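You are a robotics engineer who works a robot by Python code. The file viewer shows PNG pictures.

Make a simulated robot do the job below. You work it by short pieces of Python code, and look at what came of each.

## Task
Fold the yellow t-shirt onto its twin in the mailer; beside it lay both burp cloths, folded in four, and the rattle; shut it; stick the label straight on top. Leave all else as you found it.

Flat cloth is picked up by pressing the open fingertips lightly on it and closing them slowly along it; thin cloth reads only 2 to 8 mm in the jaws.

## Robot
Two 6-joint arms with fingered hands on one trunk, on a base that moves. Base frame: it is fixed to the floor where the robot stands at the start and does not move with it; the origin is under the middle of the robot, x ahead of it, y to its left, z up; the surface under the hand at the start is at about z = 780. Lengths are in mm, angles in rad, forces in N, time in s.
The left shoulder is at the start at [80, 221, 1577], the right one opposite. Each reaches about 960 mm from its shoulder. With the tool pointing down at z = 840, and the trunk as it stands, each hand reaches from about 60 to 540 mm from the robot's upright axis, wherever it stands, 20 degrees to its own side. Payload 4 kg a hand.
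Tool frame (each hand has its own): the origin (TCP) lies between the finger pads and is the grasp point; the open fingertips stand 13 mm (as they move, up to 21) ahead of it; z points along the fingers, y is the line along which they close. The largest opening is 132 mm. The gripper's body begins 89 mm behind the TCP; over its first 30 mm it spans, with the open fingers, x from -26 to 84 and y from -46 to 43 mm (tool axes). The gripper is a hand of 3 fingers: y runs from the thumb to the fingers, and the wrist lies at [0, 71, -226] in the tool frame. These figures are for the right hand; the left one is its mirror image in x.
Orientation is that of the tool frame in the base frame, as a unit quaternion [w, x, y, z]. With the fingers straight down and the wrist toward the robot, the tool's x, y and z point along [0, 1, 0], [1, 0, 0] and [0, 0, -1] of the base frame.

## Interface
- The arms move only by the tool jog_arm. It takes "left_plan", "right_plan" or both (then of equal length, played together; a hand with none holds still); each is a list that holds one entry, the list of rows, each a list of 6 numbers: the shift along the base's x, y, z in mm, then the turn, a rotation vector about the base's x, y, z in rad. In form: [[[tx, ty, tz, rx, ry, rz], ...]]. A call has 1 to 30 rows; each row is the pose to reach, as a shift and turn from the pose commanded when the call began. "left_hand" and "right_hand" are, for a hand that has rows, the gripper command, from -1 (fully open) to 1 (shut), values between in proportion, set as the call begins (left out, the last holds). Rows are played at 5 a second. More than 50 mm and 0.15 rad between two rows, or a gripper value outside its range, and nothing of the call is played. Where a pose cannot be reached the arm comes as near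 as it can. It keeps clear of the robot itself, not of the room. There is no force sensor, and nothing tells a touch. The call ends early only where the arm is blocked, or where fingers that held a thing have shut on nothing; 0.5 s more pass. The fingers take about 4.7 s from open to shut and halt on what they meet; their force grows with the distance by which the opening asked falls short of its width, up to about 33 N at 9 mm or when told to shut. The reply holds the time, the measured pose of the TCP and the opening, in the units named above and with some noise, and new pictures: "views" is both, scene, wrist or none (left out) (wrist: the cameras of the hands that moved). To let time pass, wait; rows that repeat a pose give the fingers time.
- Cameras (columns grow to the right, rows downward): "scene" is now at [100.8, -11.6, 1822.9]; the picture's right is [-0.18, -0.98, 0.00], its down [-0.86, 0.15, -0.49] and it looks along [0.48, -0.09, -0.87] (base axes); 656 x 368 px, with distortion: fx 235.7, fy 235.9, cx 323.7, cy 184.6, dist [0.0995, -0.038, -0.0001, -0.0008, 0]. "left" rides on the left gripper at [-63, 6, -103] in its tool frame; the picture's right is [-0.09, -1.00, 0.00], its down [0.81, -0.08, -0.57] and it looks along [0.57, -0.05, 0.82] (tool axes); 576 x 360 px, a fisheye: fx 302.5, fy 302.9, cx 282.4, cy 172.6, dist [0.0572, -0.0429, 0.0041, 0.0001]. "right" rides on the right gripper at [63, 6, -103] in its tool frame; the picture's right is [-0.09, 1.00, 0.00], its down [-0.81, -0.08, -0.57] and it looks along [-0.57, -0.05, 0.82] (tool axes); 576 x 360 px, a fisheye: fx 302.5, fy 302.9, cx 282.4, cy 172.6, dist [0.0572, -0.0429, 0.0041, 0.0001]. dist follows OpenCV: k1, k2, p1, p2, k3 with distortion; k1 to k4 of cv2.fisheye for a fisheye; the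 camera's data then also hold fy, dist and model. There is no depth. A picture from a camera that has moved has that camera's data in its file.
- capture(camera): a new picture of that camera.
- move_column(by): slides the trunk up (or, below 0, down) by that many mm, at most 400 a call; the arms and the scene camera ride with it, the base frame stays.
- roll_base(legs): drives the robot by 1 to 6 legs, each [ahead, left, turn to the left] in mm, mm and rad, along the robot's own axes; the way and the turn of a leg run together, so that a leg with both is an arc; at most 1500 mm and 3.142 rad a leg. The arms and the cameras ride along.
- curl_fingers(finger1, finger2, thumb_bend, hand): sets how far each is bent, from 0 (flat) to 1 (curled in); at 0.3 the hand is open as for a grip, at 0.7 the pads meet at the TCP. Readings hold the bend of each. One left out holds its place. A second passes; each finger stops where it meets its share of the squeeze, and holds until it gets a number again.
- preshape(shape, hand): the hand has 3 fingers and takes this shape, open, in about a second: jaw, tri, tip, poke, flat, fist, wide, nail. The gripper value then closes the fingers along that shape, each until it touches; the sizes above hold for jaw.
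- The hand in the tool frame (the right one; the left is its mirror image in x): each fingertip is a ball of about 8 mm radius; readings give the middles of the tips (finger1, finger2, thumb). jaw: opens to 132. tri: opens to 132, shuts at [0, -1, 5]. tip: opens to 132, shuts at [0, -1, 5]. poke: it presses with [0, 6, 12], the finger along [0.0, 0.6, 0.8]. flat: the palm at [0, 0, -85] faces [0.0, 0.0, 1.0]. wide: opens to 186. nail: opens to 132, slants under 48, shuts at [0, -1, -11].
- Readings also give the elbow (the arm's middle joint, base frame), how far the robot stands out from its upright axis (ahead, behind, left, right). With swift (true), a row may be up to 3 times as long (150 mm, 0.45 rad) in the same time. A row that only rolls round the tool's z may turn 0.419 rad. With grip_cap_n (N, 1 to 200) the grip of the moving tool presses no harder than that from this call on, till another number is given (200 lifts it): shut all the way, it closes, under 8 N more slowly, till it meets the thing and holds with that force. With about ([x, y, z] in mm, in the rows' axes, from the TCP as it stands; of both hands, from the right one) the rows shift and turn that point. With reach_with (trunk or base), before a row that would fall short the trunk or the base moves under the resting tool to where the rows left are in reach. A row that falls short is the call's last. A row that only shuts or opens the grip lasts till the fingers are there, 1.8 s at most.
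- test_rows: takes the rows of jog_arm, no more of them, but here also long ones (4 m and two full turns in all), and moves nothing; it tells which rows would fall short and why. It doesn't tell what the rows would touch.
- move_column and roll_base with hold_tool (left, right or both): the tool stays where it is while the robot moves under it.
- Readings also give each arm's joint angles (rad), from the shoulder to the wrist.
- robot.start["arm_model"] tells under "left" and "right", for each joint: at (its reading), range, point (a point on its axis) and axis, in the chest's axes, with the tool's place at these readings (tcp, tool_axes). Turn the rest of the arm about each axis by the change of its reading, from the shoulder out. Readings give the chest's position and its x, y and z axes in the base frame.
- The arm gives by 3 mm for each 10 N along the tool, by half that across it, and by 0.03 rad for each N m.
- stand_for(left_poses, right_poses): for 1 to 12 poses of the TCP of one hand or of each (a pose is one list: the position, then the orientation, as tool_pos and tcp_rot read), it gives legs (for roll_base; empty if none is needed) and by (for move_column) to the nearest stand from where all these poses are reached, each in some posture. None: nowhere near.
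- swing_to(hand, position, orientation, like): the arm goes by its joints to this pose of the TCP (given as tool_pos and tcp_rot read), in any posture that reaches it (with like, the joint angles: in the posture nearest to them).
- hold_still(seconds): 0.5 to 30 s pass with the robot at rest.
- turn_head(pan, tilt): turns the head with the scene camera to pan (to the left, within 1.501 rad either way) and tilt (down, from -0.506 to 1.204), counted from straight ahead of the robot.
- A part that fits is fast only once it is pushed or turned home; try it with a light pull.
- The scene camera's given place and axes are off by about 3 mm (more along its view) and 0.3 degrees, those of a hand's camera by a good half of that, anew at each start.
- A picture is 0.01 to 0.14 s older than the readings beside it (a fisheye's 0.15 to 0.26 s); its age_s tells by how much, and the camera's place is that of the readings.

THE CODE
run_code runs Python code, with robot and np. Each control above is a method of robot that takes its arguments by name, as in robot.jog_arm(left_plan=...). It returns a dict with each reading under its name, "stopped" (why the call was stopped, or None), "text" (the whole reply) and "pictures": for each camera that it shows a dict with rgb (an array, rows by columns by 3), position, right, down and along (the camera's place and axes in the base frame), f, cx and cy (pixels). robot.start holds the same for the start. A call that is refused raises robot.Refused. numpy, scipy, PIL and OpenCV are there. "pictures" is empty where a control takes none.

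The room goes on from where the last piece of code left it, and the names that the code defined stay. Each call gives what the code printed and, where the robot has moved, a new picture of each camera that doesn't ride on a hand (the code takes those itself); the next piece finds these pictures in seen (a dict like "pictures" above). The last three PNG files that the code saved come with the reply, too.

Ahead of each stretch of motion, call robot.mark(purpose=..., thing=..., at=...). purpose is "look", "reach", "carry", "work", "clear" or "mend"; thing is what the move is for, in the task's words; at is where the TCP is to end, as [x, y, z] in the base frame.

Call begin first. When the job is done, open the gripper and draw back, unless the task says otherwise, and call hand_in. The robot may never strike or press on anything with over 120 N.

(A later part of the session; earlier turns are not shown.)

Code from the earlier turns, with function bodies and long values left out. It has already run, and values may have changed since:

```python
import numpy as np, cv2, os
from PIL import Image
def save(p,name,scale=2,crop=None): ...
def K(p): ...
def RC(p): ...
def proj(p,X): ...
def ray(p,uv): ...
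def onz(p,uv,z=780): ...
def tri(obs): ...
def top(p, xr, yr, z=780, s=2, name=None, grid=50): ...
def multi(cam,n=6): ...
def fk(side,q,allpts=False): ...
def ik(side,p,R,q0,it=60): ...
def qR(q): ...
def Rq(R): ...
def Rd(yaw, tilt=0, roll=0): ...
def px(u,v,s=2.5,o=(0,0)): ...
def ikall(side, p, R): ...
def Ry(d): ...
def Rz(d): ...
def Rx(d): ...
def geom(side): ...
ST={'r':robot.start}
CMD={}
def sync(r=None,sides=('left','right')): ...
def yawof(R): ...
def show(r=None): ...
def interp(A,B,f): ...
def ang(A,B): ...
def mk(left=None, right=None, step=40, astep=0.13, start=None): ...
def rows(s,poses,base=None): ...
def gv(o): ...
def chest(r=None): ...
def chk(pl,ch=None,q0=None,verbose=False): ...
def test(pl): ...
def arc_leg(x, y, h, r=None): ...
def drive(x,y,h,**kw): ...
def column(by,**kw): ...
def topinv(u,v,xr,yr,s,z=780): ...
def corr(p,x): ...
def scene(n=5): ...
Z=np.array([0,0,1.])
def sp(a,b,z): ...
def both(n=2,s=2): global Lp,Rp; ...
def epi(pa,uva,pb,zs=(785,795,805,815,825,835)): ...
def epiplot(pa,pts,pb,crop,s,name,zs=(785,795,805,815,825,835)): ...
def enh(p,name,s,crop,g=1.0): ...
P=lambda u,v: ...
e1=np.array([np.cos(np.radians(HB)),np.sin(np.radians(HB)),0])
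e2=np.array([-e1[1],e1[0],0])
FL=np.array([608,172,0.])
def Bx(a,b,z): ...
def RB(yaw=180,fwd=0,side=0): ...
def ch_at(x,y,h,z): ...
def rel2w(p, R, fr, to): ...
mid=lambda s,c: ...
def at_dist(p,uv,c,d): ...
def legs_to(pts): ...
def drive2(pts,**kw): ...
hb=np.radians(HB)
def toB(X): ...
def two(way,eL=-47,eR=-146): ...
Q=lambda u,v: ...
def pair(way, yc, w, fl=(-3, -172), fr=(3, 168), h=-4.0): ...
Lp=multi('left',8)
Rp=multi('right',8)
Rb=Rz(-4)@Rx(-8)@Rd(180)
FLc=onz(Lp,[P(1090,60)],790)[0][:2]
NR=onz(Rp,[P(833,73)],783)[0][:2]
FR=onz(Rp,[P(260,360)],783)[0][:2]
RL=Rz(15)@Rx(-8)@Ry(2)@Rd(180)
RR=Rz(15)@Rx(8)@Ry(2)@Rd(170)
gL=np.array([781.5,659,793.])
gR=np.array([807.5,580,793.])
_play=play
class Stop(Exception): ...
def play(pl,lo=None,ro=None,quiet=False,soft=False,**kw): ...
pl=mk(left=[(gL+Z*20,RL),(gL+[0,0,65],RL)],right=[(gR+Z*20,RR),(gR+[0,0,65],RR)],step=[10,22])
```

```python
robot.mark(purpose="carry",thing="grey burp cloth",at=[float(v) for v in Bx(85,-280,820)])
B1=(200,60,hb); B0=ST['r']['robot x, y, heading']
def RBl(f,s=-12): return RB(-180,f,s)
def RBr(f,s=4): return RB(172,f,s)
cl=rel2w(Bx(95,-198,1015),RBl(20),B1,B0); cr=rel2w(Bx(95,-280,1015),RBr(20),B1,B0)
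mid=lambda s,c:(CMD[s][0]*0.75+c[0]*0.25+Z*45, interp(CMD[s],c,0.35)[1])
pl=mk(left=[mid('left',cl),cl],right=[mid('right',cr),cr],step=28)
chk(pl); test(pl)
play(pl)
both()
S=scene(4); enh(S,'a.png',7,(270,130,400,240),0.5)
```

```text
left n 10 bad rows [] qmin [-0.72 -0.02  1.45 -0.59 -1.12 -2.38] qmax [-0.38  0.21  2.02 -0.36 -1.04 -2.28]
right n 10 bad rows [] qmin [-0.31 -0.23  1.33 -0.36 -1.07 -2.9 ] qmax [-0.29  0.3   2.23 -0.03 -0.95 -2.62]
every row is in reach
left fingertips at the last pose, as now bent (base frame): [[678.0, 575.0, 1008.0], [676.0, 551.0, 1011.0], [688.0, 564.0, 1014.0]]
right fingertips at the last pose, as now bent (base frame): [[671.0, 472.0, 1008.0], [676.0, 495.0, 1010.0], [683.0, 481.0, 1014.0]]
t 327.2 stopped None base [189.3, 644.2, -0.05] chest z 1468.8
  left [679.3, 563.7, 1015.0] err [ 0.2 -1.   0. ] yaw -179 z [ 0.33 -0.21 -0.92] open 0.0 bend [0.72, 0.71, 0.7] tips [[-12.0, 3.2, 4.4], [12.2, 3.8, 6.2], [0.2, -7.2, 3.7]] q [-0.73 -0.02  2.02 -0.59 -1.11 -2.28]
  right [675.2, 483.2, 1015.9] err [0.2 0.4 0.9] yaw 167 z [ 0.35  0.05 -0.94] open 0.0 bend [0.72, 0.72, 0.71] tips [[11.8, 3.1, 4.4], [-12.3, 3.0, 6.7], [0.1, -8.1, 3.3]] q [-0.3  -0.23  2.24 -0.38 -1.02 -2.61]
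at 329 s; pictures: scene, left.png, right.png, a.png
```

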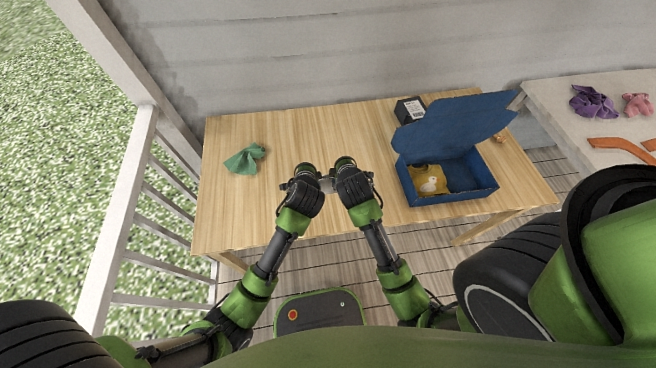

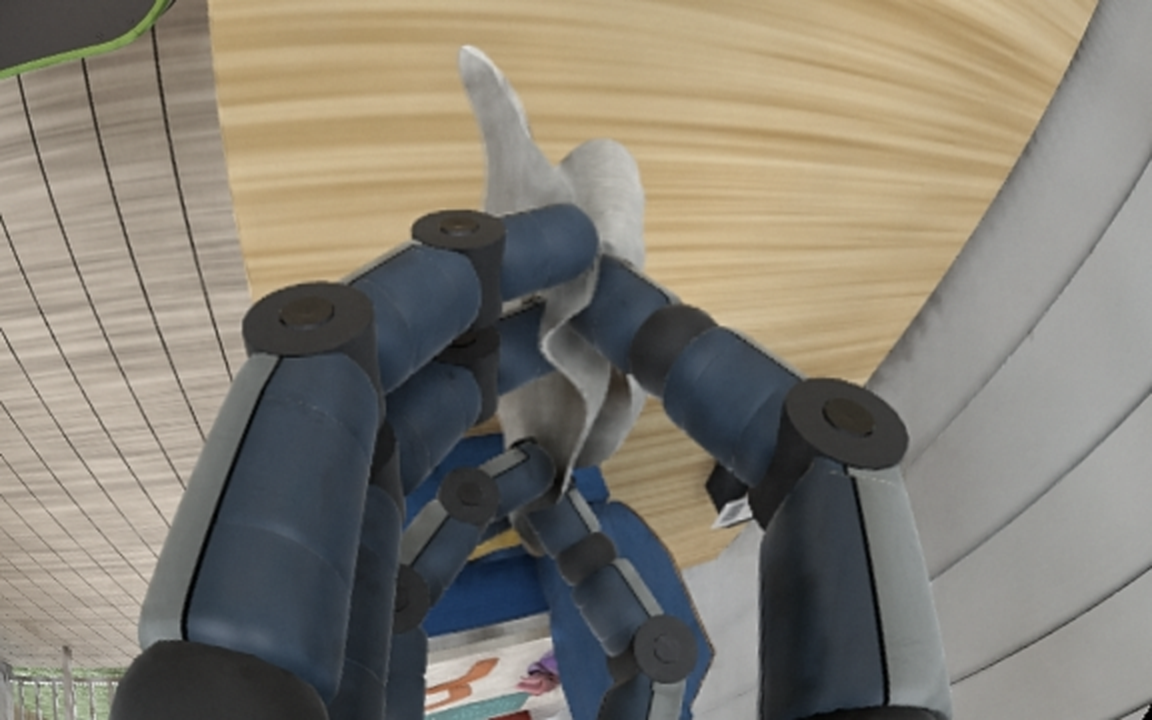

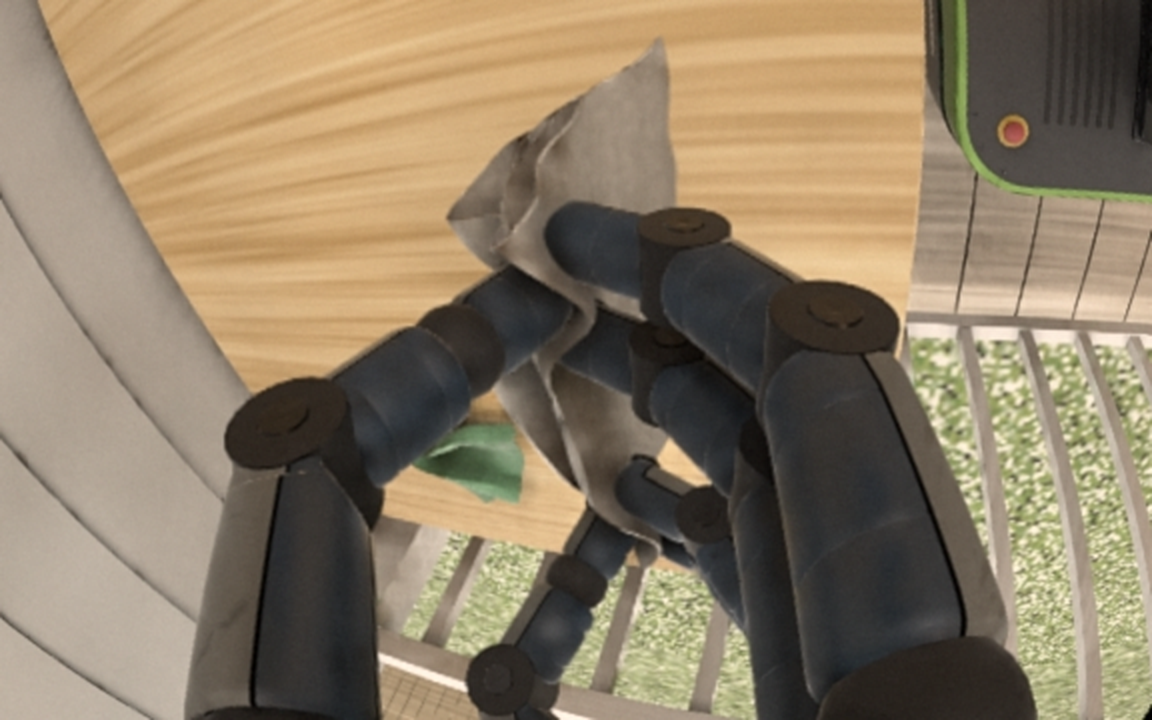

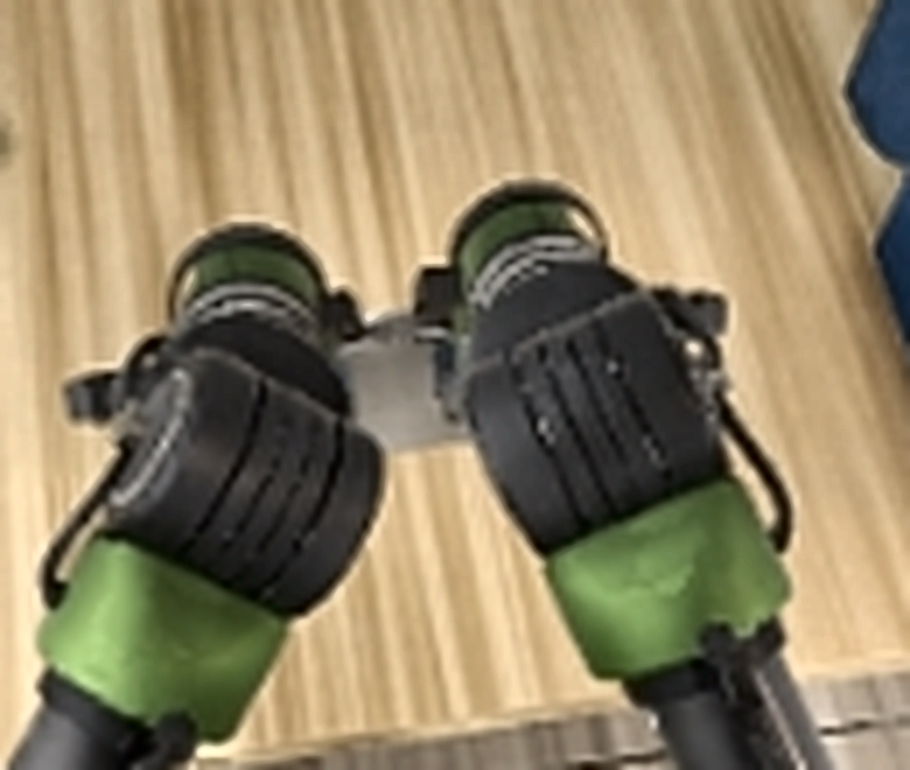

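```python
cL=CMD['left'][0]; cR=CMD['right'][0]
for d in (95,110):
    print(d,'L near',at_dist(Lp,P(468,48),cL,d),'L far',at_dist(Lp,P(605,140),cL,d),'R near',at_dist(Rp,P(660,38),cR,d),'R far',at_dist(Rp,P(447,217),cR,d),at_dist(Rp,P(580,97),cR,d))
enh(Lp,'left.png',5,(190,10,370,290),0.8)
enh(Rp,'right.png',5,(190,10,370,290),0.8)
drive(200,60,hb)
S=scene(4); enh(S,'a.png',7,(270,130,400,250),0.5)
```

```text
95 L near [ -1.  19. -93.] L far [ 43. -11. -84.] R near [ -7. -30. -90.] R far [ 70.   7. -64.] [ 23. -16. -91.]
110 L near [   2.   13. -109.] L far [ 49. -18. -97.] R near [  -3.  -26. -107.] R far [ 79.  12. -75.] [  29.  -12. -105.]
leg [ 4.76920e+01 -5.82366e+02 -2.70000e-02]
t 332.6 stopped None base [207.2, 65.9, -0.072] chest z 1468.8
  left [689.8, -22.6, 1015.4] err [0. 0. 0.] yaw 180 z [ 0.32 -0.22 -0.92] open 0.0 bend [0.72, 0.71, 0.7] tips [[-12.0, 3.2, 4.4], [12.2, 3.8, 6.2], [0.2, -7.2, 3.7]] q [-0.73 -0.03  2.02 -0.59 -1.11 -2.28]
  right [683.9, -102.9, 1016.3] err [0. 0. 0.] yaw 166 z [ 0.35  0.04 -0.94] open 0.0 bend [0.72, 0.72, 0.71] tips [[11.8, 3.1, 4.4], [-12.3, 3.0, 6.7], [0.1, -8.1, 3.3]] q [-0.3  -0.24  2.24 -0.37 -1.02 -2.62]
at 333 s; pictures: scene, left.png, right.png, a.png
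```

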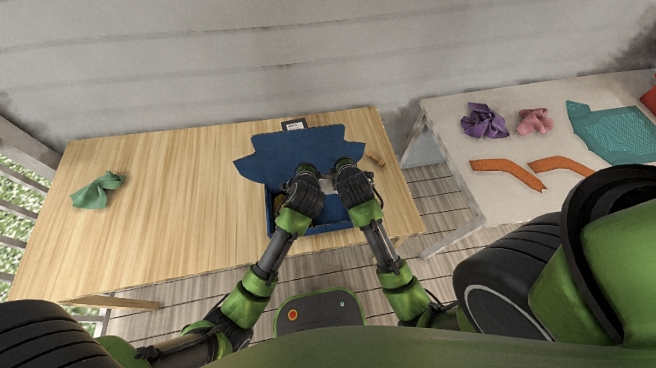

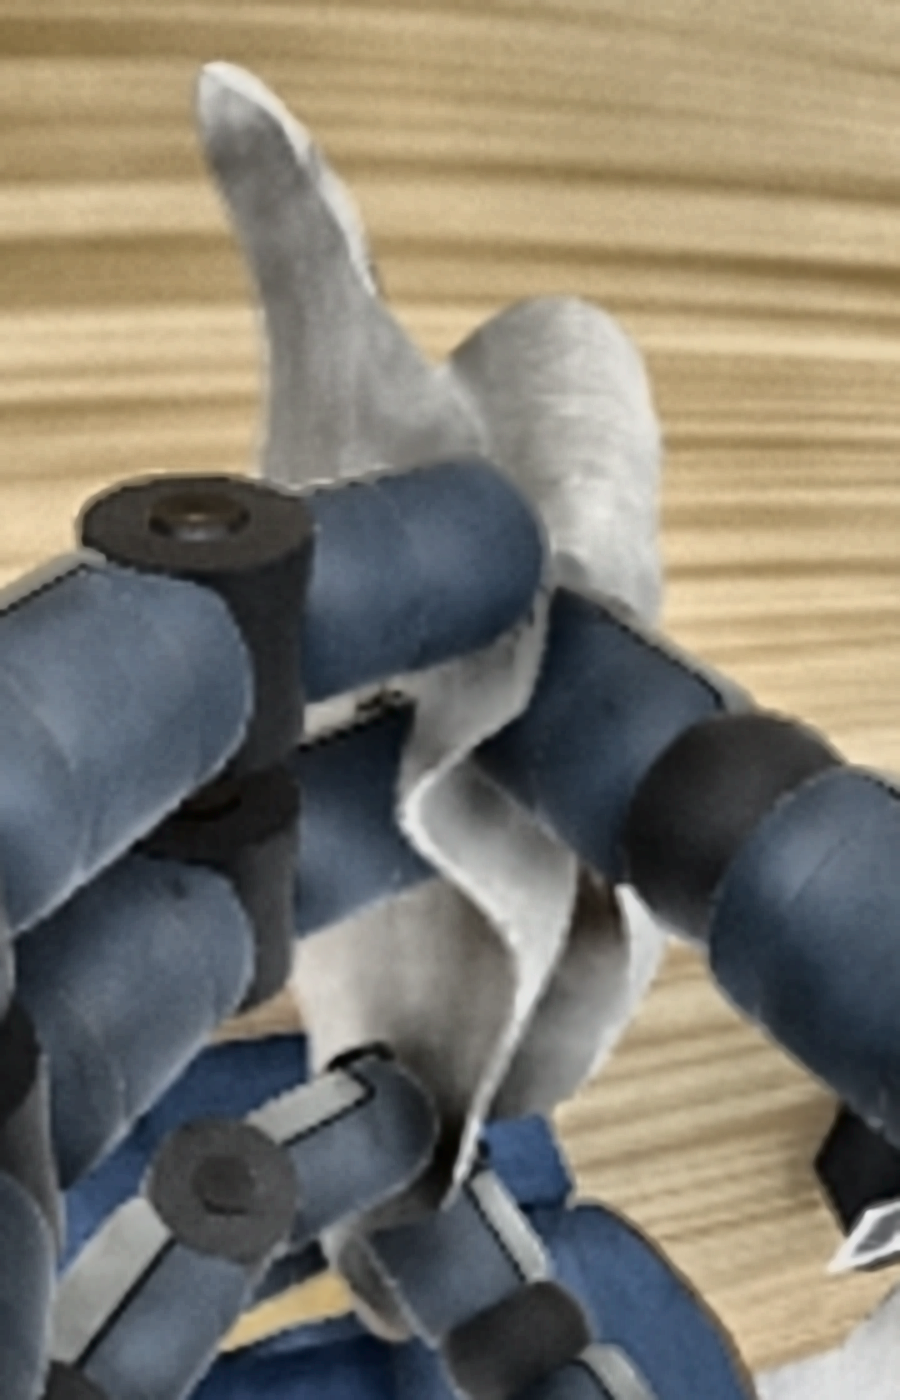

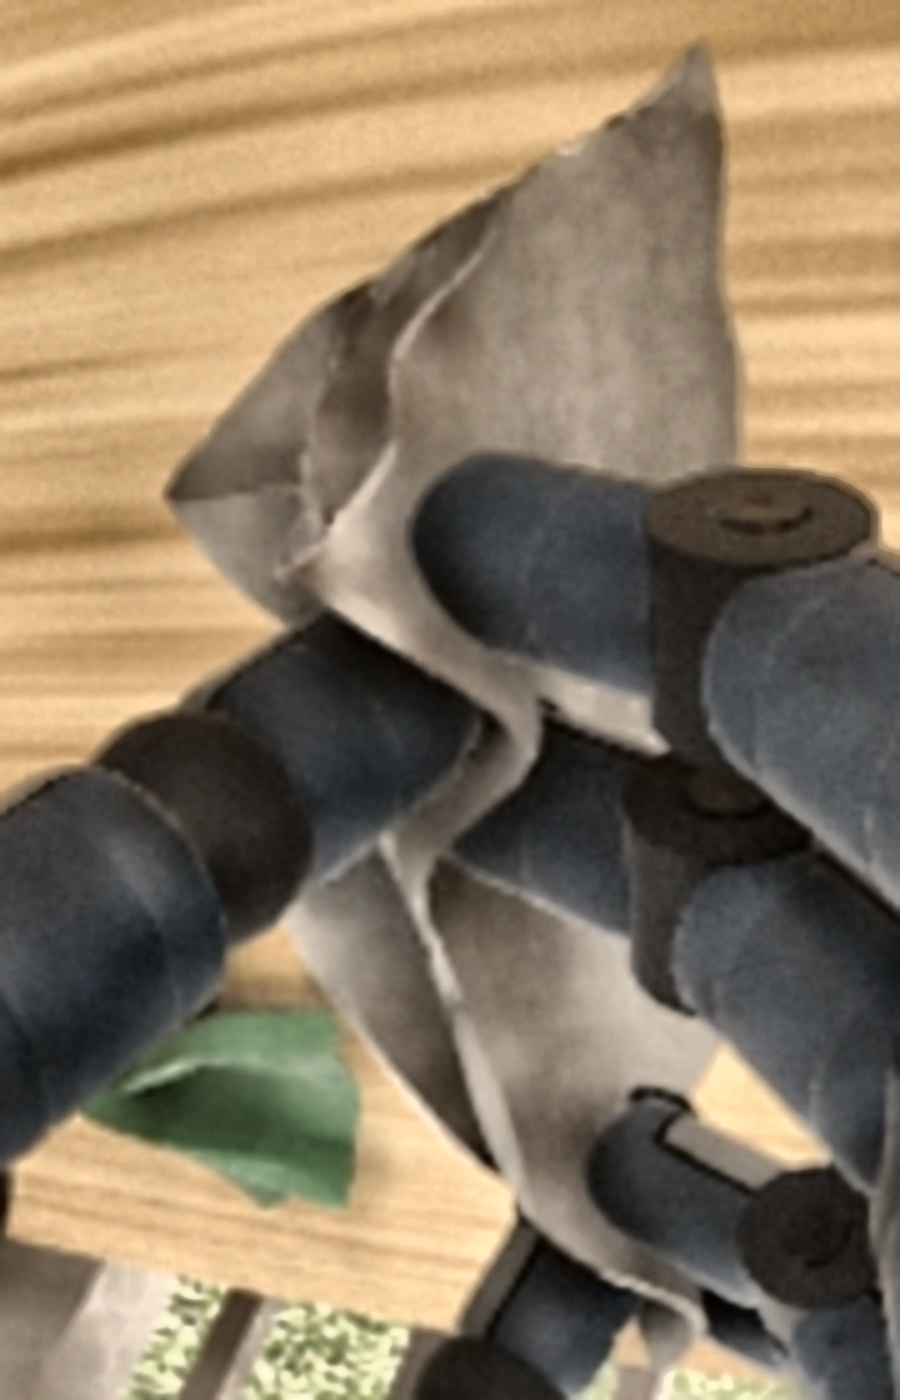

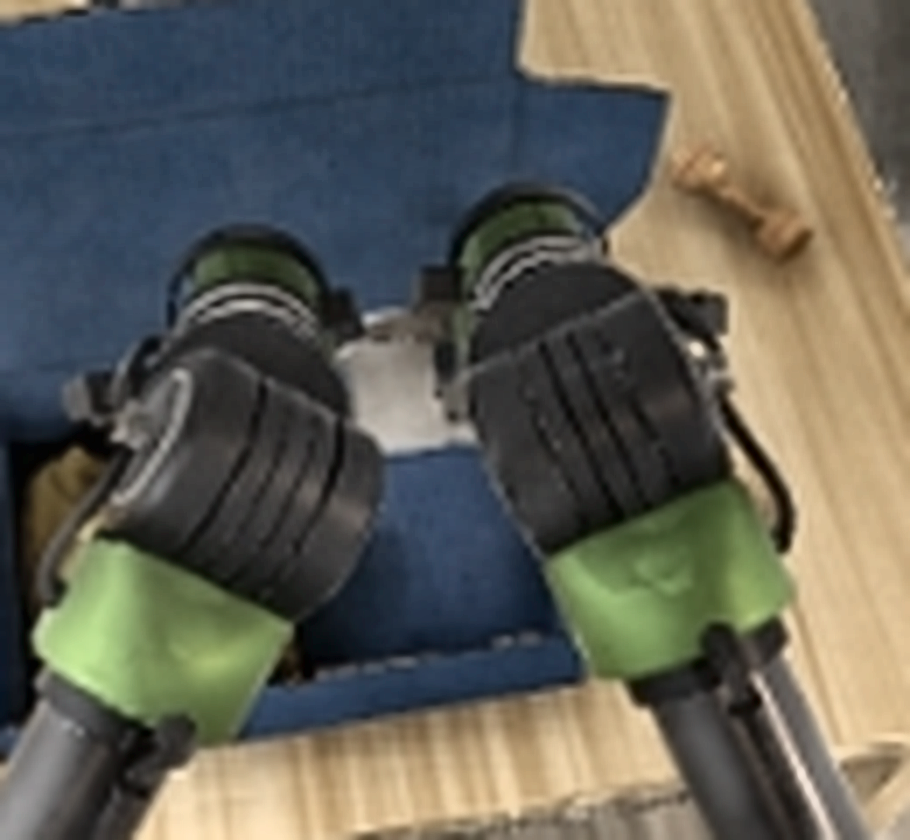

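```python
def two2(way,eL=-196,eR=-278):
    return dict(left=[(Bx(a,eL,z),RBl(f,-13)) for a,z,f in way],right=[(Bx(a,eR,z),RBr(f,3)) for a,z,f in way])
pl=mk(**two2([(120,965,27),(133,908,30)]),step=22)
chk(pl); test(pl)
play(pl)
both()
S=scene(4); enh(S,'a.png',7,(270,130,400,250),0.5)
```

```text
left n 6 bad rows [] qmin [-0.74 -0.04  1.62 -1.02 -1.02 -2.21] qmax [-0.73 -0.03  1.96 -0.65 -0.74 -1.78]
right n 6 bad rows [] qmin [-0.29 -0.27  1.85 -0.71 -0.92 -2.58] qmax [-0.27 -0.24  2.17 -0.4  -0.52 -2.24]
every row is in reach
left fingertips at the last pose, as now bent (base frame): [[726.0, -24.0, 900.0], [724.0, -48.0, 904.0], [733.0, -36.0, 908.0]]
right fingertips at the last pose, as now bent (base frame): [[716.0, -127.0, 900.0], [722.0, -104.0, 902.0], [727.0, -118.0, 909.0]]
t 335.1 stopped None base [207.2, 65.6, -0.074] chest z 1468.8
  left [725.0, -36.3, 908.0] err [-0.6 -2.7  0. ] yaw -177 z [ 0.48 -0.24 -0.85] open 0.0 bend [0.72, 0.71, 0.71] tips [[-12.0, 3.2, 4.4], [12.2, 3.8, 6.2], [0.2, -7.2, 3.7]] q [-0.74 -0.04  1.64 -1.01 -0.74 -1.78]
  right [718.9, -116.3, 908.7] err [-0.4 -0.9  0.7] yaw 165 z [ 0.5   0.01 -0.87] open 0.0 bend [0.72, 0.72, 0.71] tips [[11.8, 3.1, 4.4], [-12.3, 3.0, 6.7], [0.1, -8.1, 3.3]] q [-0.28 -0.27  1.87 -0.71 -0.52 -2.24]
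at 336 s; pictures: scene, left.png, right.png, a.png
```

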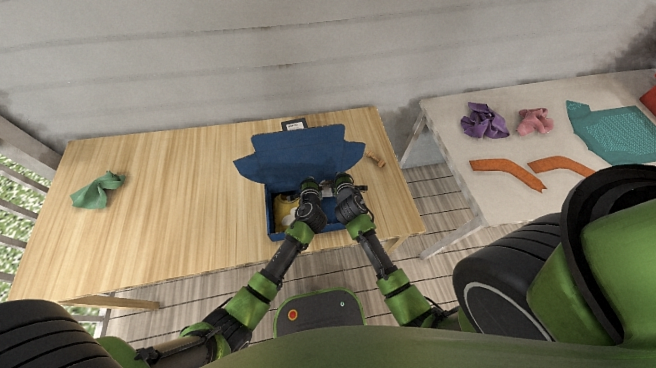

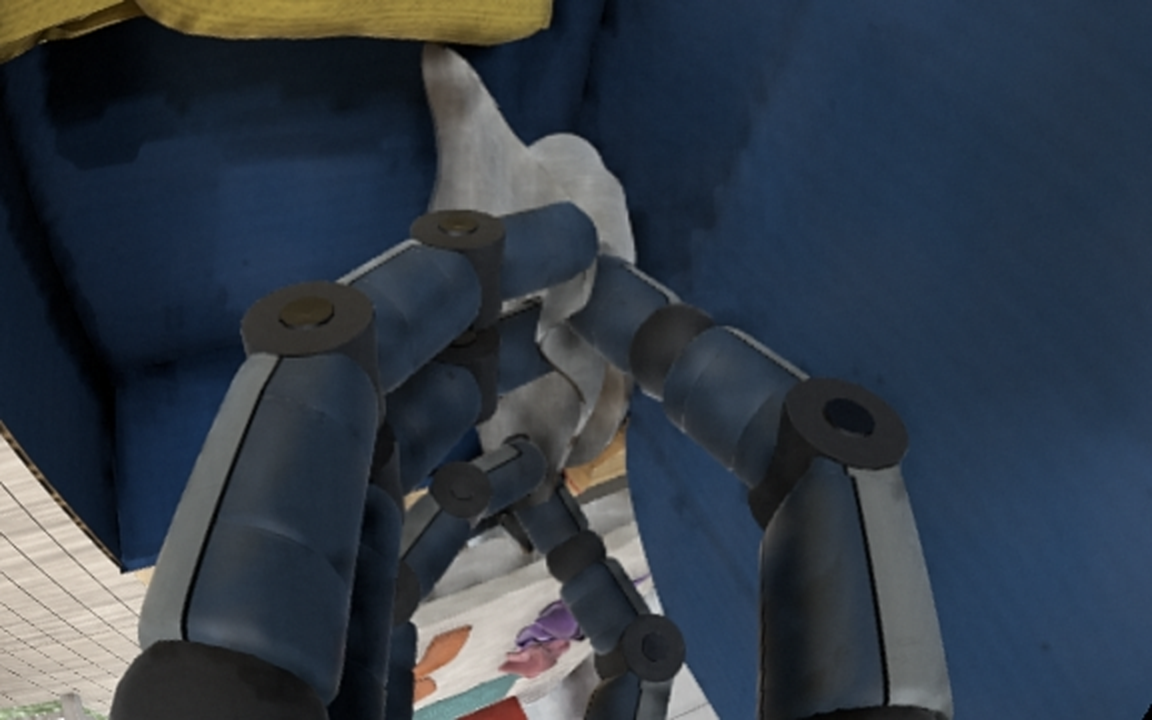

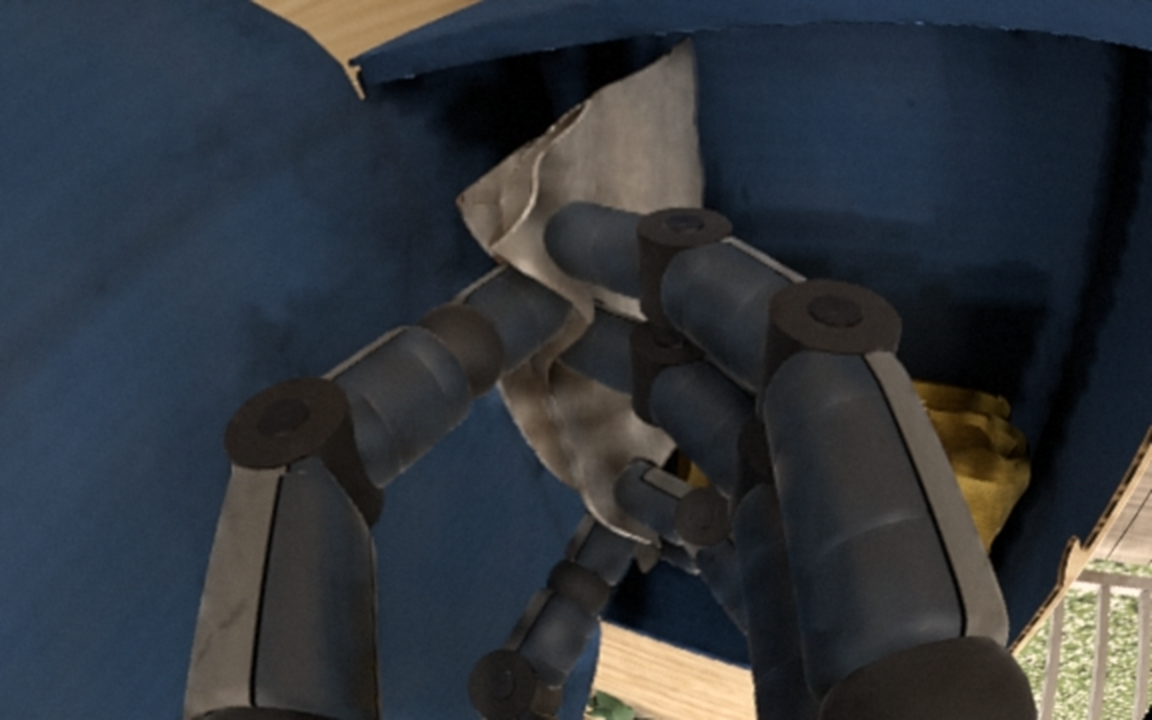

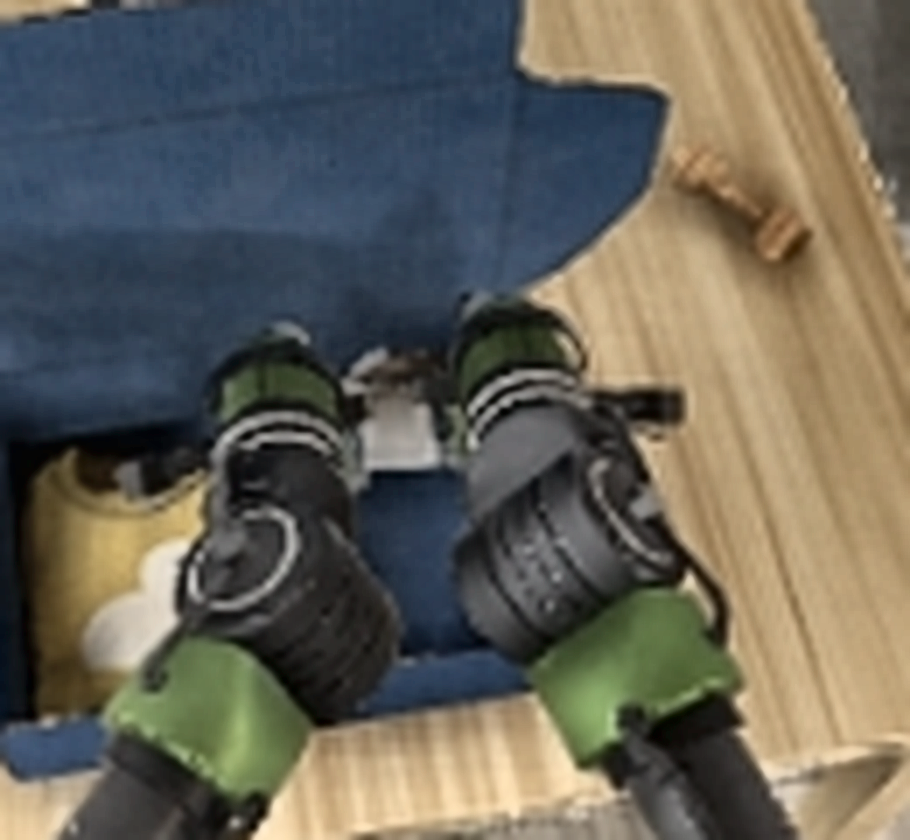

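```python
pl=mk(**two2([(126,890,28),(98,862,15),(72,836,-4),(52,817,-18)],eL=-194.5,eR=-277.5),step=14,astep=0.09)
chk(pl); test(pl)
play(pl)
both()
S=scene(4); enh(S,'a.png',7,(270,130,400,250),0.5)
```

```text
left n 12 bad rows [] qmin [-0.73 -0.04  1.36 -1.   -1.07 -2.54] qmax [-0.55  0.15  1.61 -0.02 -0.72 -1.77]
right n 12 bad rows [] qmin [-0.28 -0.26  1.57 -0.72 -1.2  -2.78] qmax [-0.2  -0.01  1.84 -0.12 -0.52 -2.23]
every row is in reach
left fingertips at the last pose, as now bent (base frame): [[641.0, -16.0, 812.0], [638.0, -39.0, 815.0], [650.0, -29.0, 811.0]]
right fingertips at the last pose, as now bent (base frame): [[631.0, -120.0, 813.0], [636.0, -97.0, 812.0], [645.0, -111.0, 811.0]]
t 338.6 stopped None base [207.2, 65.6, -0.074] chest z 1468.8
  left [644.8, -28.3, 817.2] err [-0.1 -2.4  0.2] yaw 172 z [-0.32 -0.19 -0.93] open 0.0 bend [0.72, 0.71, 0.7] tips [[-12.0, 3.2, 4.4], [12.2, 3.8, 6.2], [0.2, -7.2, 3.7]] q [-0.57  0.14  1.38 -0.04 -1.08 -2.52]
  right [638.8, -109.8, 817.2] err [ 0.2 -1.1  0.2] yaw 168 z [-0.3   0.07 -0.95] open 0.0 bend [0.72, 0.72, 0.71] tips [[11.8, 3.1, 4.4], [-11.7, 2.2, 6.6], [0.1, -8.1, 3.3]] q [-0.2  -0.02  1.6  -0.12 -1.2  -2.78]
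at 339 s; pictures: scene, left.png, right.png, a.png
```

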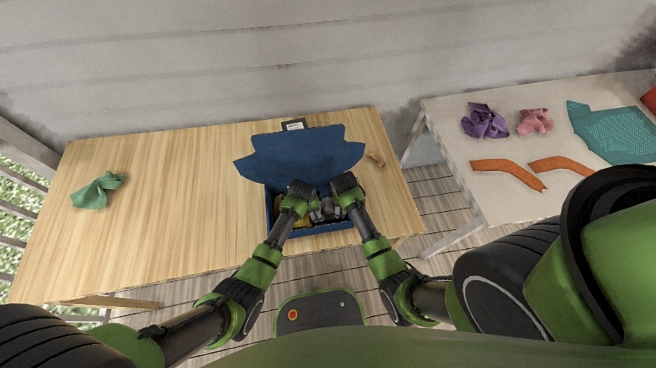

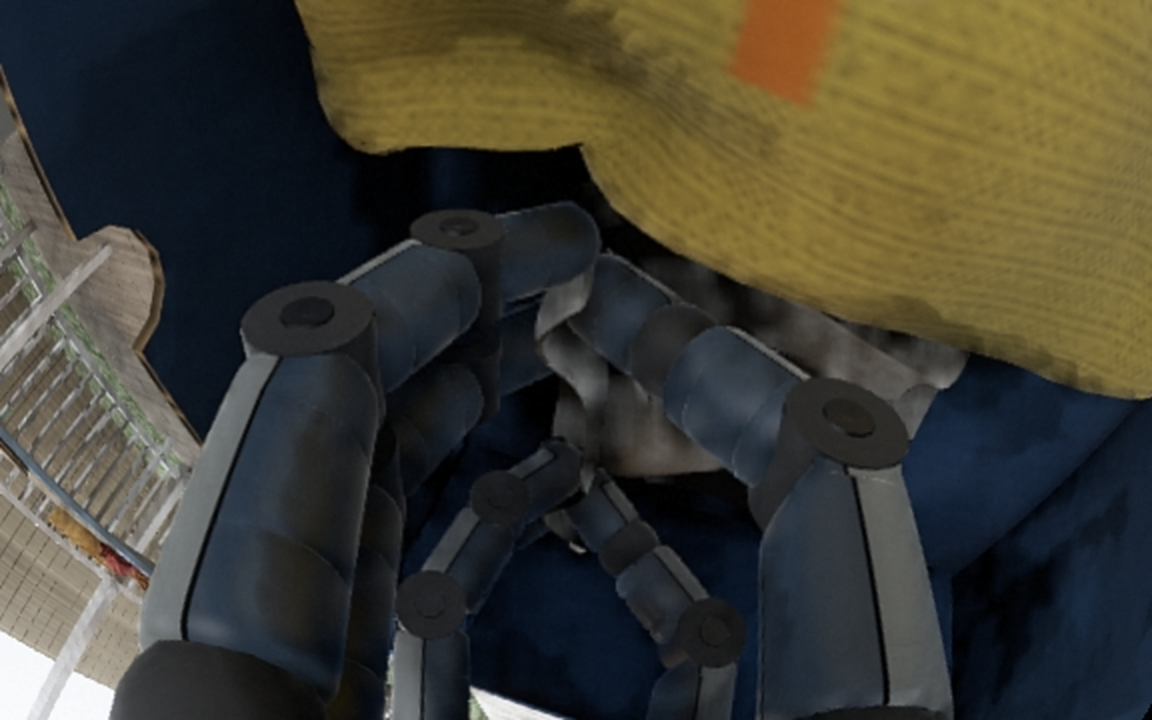

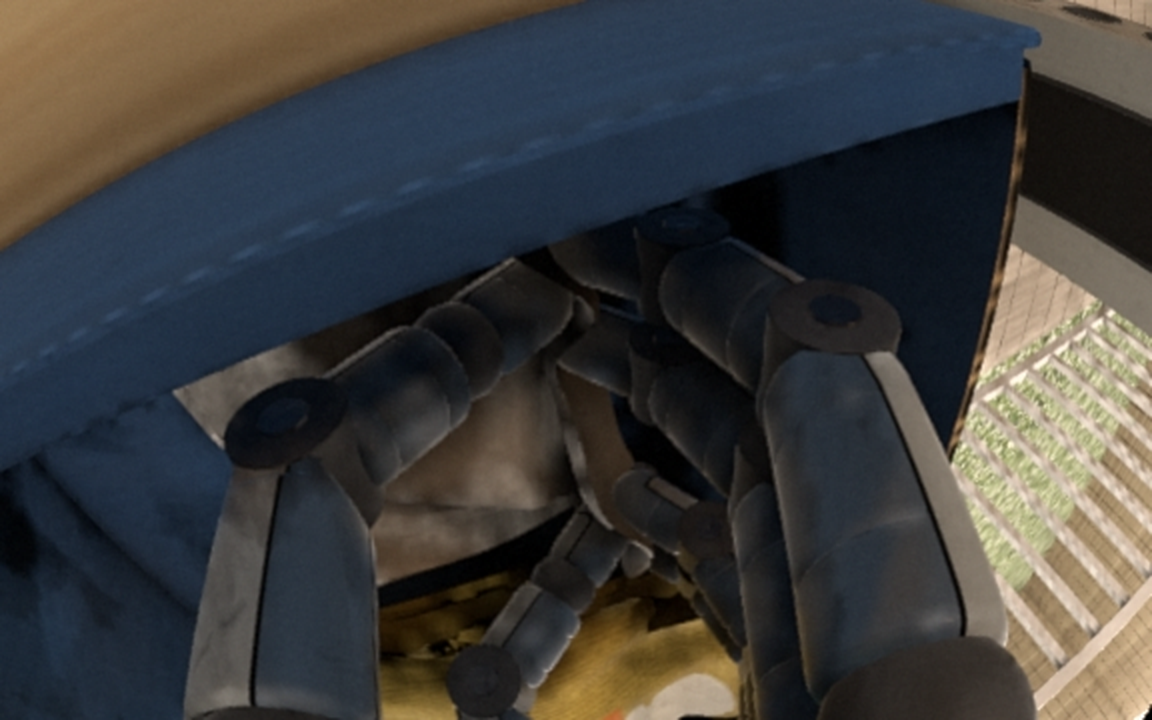

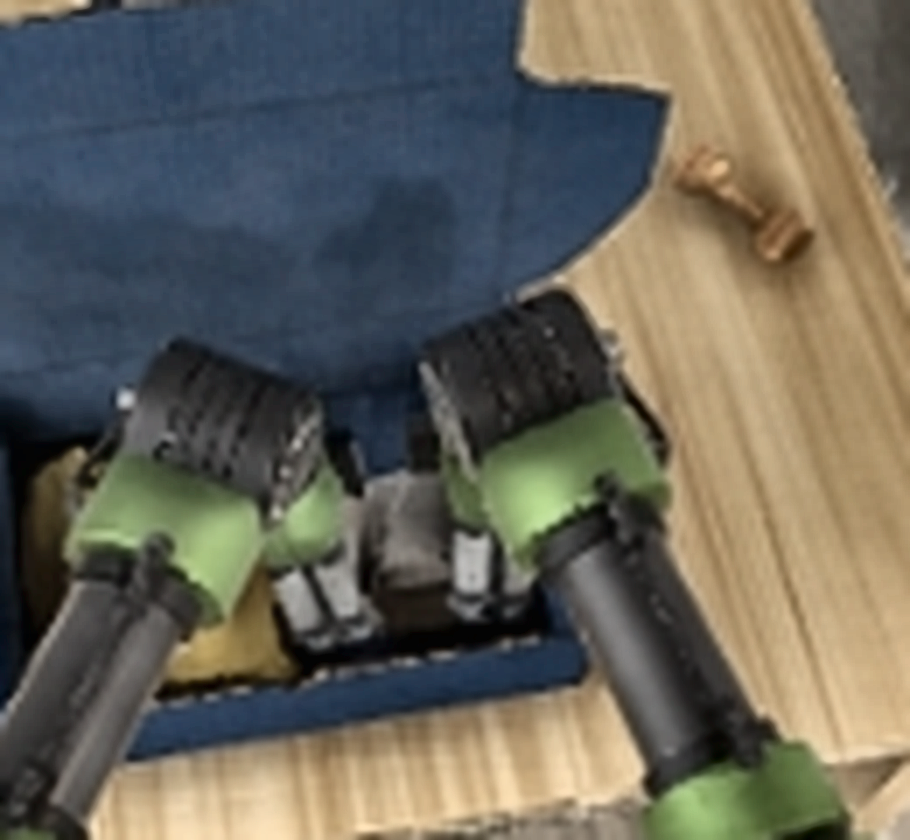

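```python
robot.mark(purpose="clear",thing="grey burp cloth",at=[float(v) for v in Bx(30,-277,900)])
pl=mk(**two2([(50,819,-27),(41,823,-32),(38,850,-30),(32,900,-22)],eL=-194.5,eR=-277.5),step=[2,2.5,10,20],astep=0.09)
chk(pl)
play(pl,lo=28,ro=28,soft=True)
pl=mk(left=[(Bx(10,-90,960),RB(-178,-5,-10))],right=[(Bx(10,-340,960),RB(164,-5,8))],step=35)
chk(pl); play(pl,soft=True)
both()
S=scene(6); enh(S,'a.png',7,(250,140,380,250),0.5)
```

```text
left n 12 bad rows [] qmin [-0.56  0.13  1.2   0.02 -1.38 -2.65] qmax [-0.51  0.27  1.63  0.14 -1.13 -2.55]
right n 12 bad rows [] qmin [-0.2  -0.02  1.42 -0.1  -1.51 -2.83] qmax [-0.18  0.11  1.82 -0.06 -1.27 -2.8 ]
t 341.6 stopped None base [207.2, 65.6, -0.074] chest z 1468.8
  left [625.3, -26.3, 899.7] err [ 0.3 -1.9 -0.3] yaw 170 z [-0.39 -0.18 -0.9 ] open 27.3 bend [0.61, 0.61, 0.62] tips [[-12.8, 22.8, 6.5], [11.7, 22.9, 5.8], [0.3, -23.3, 3.7]] q [-0.56  0.13  1.63  0.02 -1.38 -2.54]
  right [619.0, -109.1, 899.7] err [ 0.4 -2.  -0.3] yaw 168 z [-0.37  0.08 -0.93] open 29.0 bend [0.61, 0.61, 0.61] tips [[12.1, 22.6, 4.8], [-11.7, 22.5, 4.6], [1.0, -23.5, 3.6]] q [-0.2  -0.03  1.83 -0.1  -1.51 -2.82]
left n 4 bad rows [] qmin [-0.54 -0.16  1.77 -0.15 -1.39 -2.6 ] qmax [-0.47  0.05  2.12 -0.03 -1.35 -2.56]
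right n 4 bad rows [] qmin [-0.16 -0.25  1.93 -0.1  -1.49 -2.82] qmax [-0.01 -0.08  2.21 -0.07 -1.38 -2.81]
t 343.9 stopped None base [207.2, 65.6, -0.074] chest z 1468.8
  left [611.6, 79.9, 959.8] err [ 0.5 -1.6 -0.2] yaw 177 z [-0.11 -0.17 -0.98] open 27.3 bend [0.61, 0.61, 0.62] tips [[-12.8, 22.8, 6.5], [11.7, 22.9, 5.8], [0.3, -23.3, 3.7]] q [-0.48 -0.17  2.13 -0.16 -1.36 -2.6 ]
  right [592.2, -168.5, 959.4] err [ 0.3 -0.7 -0.6] yaw 161 z [-0.07  0.14 -0.99] open 29.0 bend [0.61, 0.61, 0.61] tips [[12.1, 22.6, 4.8], [-11.7, 22.5, 4.6], [1.0, -23.5, 3.6]] q [-0.01 -0.26  2.22 -0.07 -1.37 -2.83]
at 344 s; pictures: scene, left.png, right.png, a.png
```

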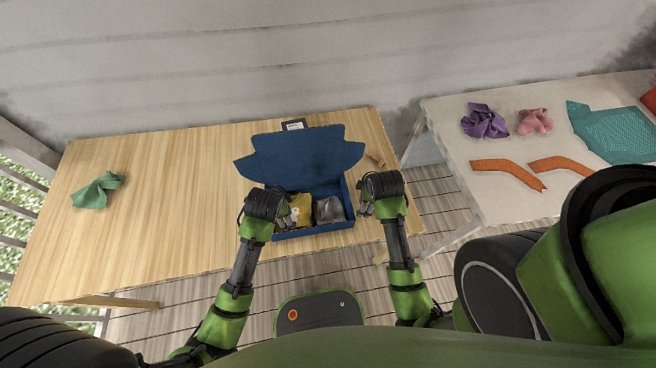

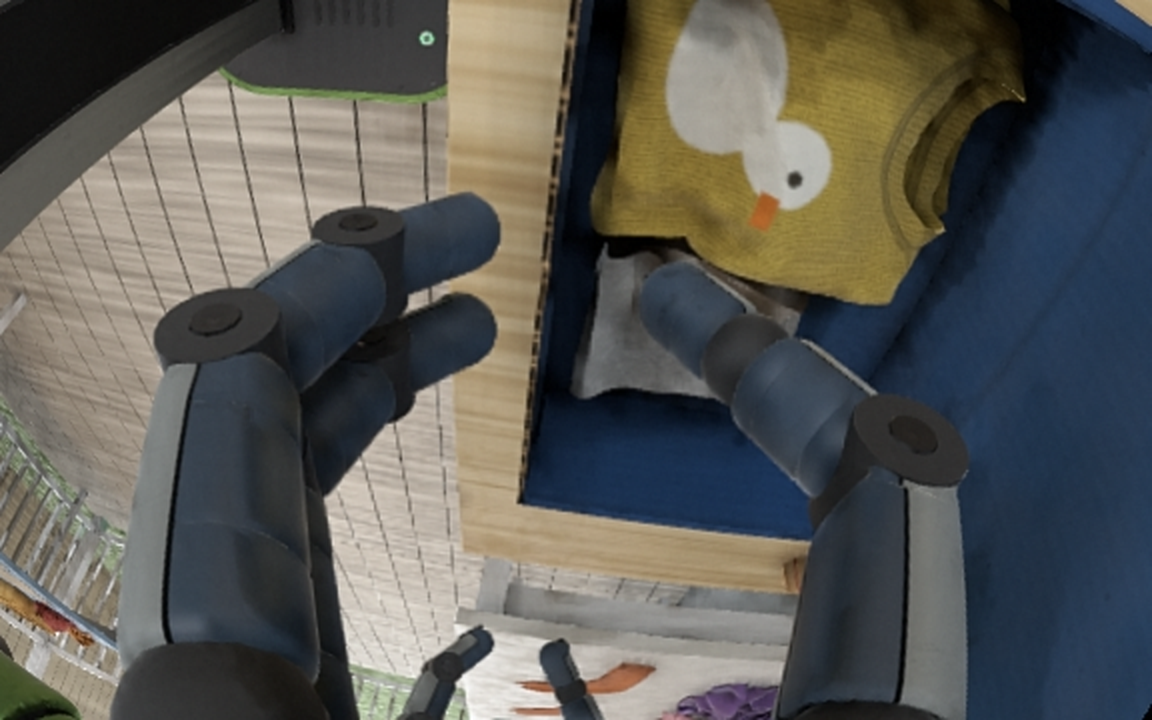

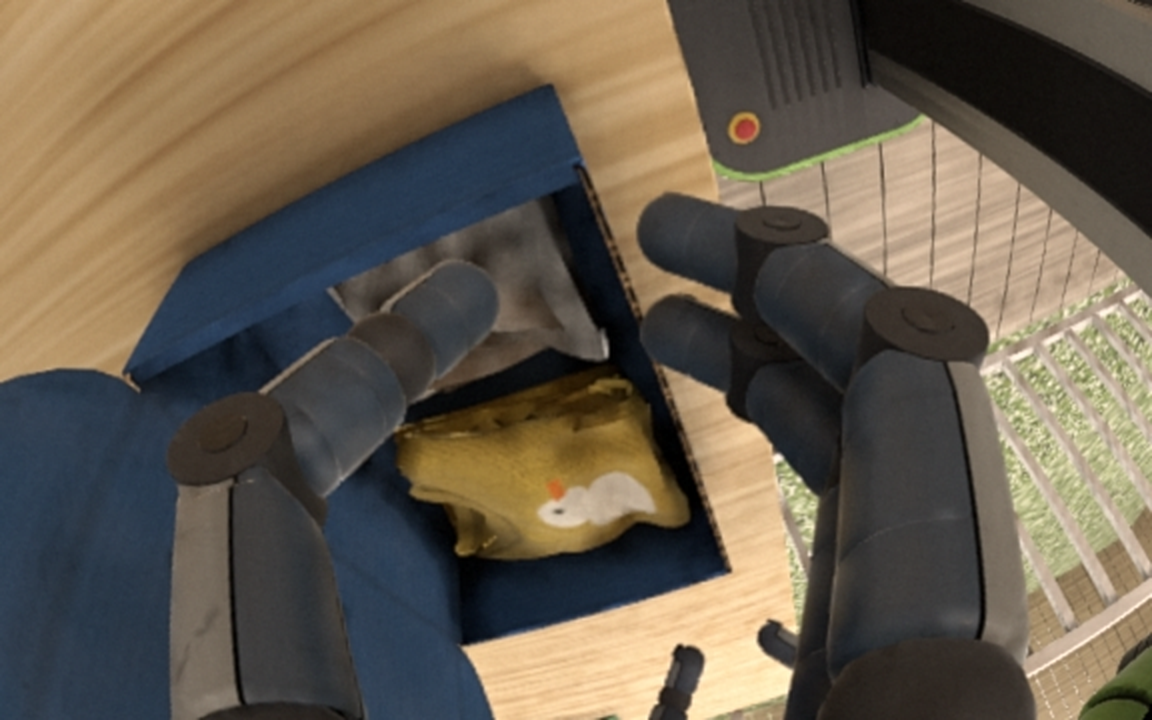

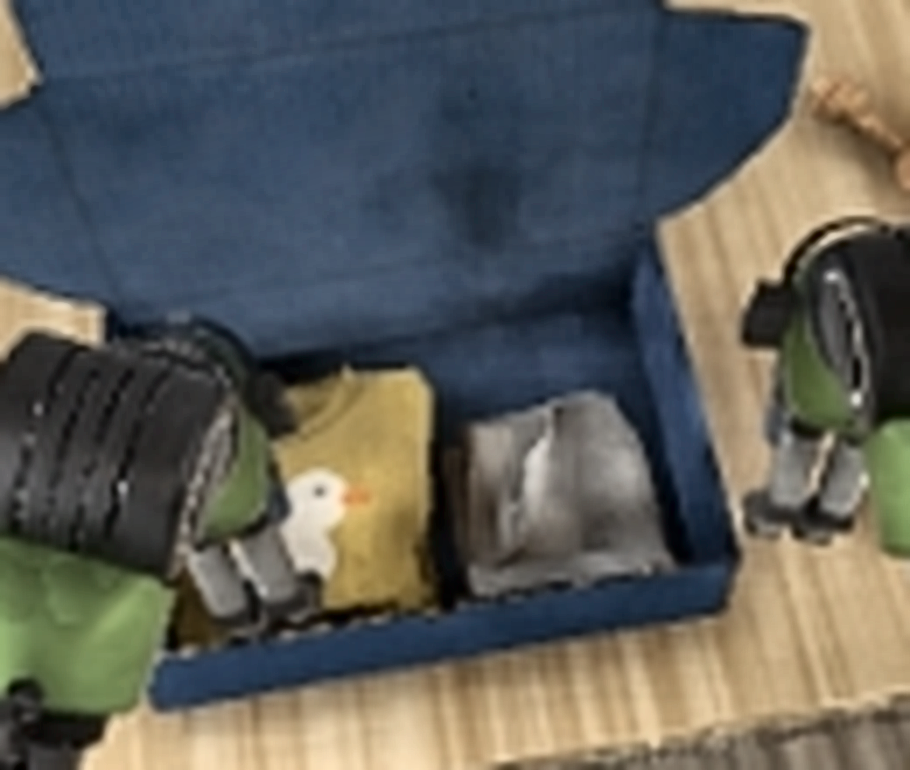

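```python
Lp=multi('left',10);Rp=multi('right',10);S=scene(12)
enh(Lp,'left.png',7,(275,105,425,215),1.2)
enh(Rp,'right.png',7,(155,85,315,215),1.2)
def topB(p,ar,br,z,s=3,name=None,g=0):
    A=np.arange(ar[1],ar[0],-1/s); Bv=np.arange(br[1],br[0],-1/s)
    Ag,Bg=np.meshgrid(A,Bv,indexing='ij')
    X=FL+Ag.ravel()[:,None]*e1+Bg.ravel()[:,None]*e2+Z*z
    uv=proj(p,X).astype(np.float32)
    im=np.ascontiguousarray(cv2.remap(p['rgb'],uv[:,0].reshape(Ag.shape),uv[:,1].reshape(Ag.shape),cv2.INTER_CUBIC))
    if g:
        lab=cv2.cvtColor(im,cv2.COLOR_RGB2LAB); lab[...,0]=cv2.createCLAHE(2.5*g,(3,3)).apply(lab[...,0]); im=cv2.cvtColor(lab,cv2.COLOR_LAB2RGB)
    ov=im.copy()
    for a in range(int(np.ceil(ar[0]/50))*50,int(ar[1])+1,50): r=int((ar[1]-a)*s); cv2.line(ov,(0,r),(im.shape[1],r),(255,255,255),1)
    for b in range(int(np.ceil(br[0]/50))*50,int(br[1])+1,50): c=int((br[1]-b)*s); cv2.line(ov,(c,0),(c,im.shape[0]),(255,255,255),1)
    im=cv2.addWeighted(ov,0.3,im,0.7,0)
    for a in range(int(np.ceil(ar[0]/50))*50,int(ar[1])+1,50): cv2.putText(im,str(a),(2,int((ar[1]-a)*s)-2),0,0.45,(255,60,60),1,cv2.LINE_AA)
    for b in range(int(np.ceil(br[0]/50))*50,int(br[1])+1,50): cv2.putText(im,str(b),(int((br[1]-b)*s)+2,12),0,0.45,(255,60,60),1,cv2.LINE_AA)
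    if name: Image.fromarray(im).save(name)
    return im
np.set_printoptions(suppress=True)
Image.fromarray(np.hstack([topB(p,(-10,210),(-335,-150),795,3,g=1) for p in (Lp,Rp,S)])).save('b.png')
```

```text
at 344 s; pictures: left.png, right.png, b.png
```

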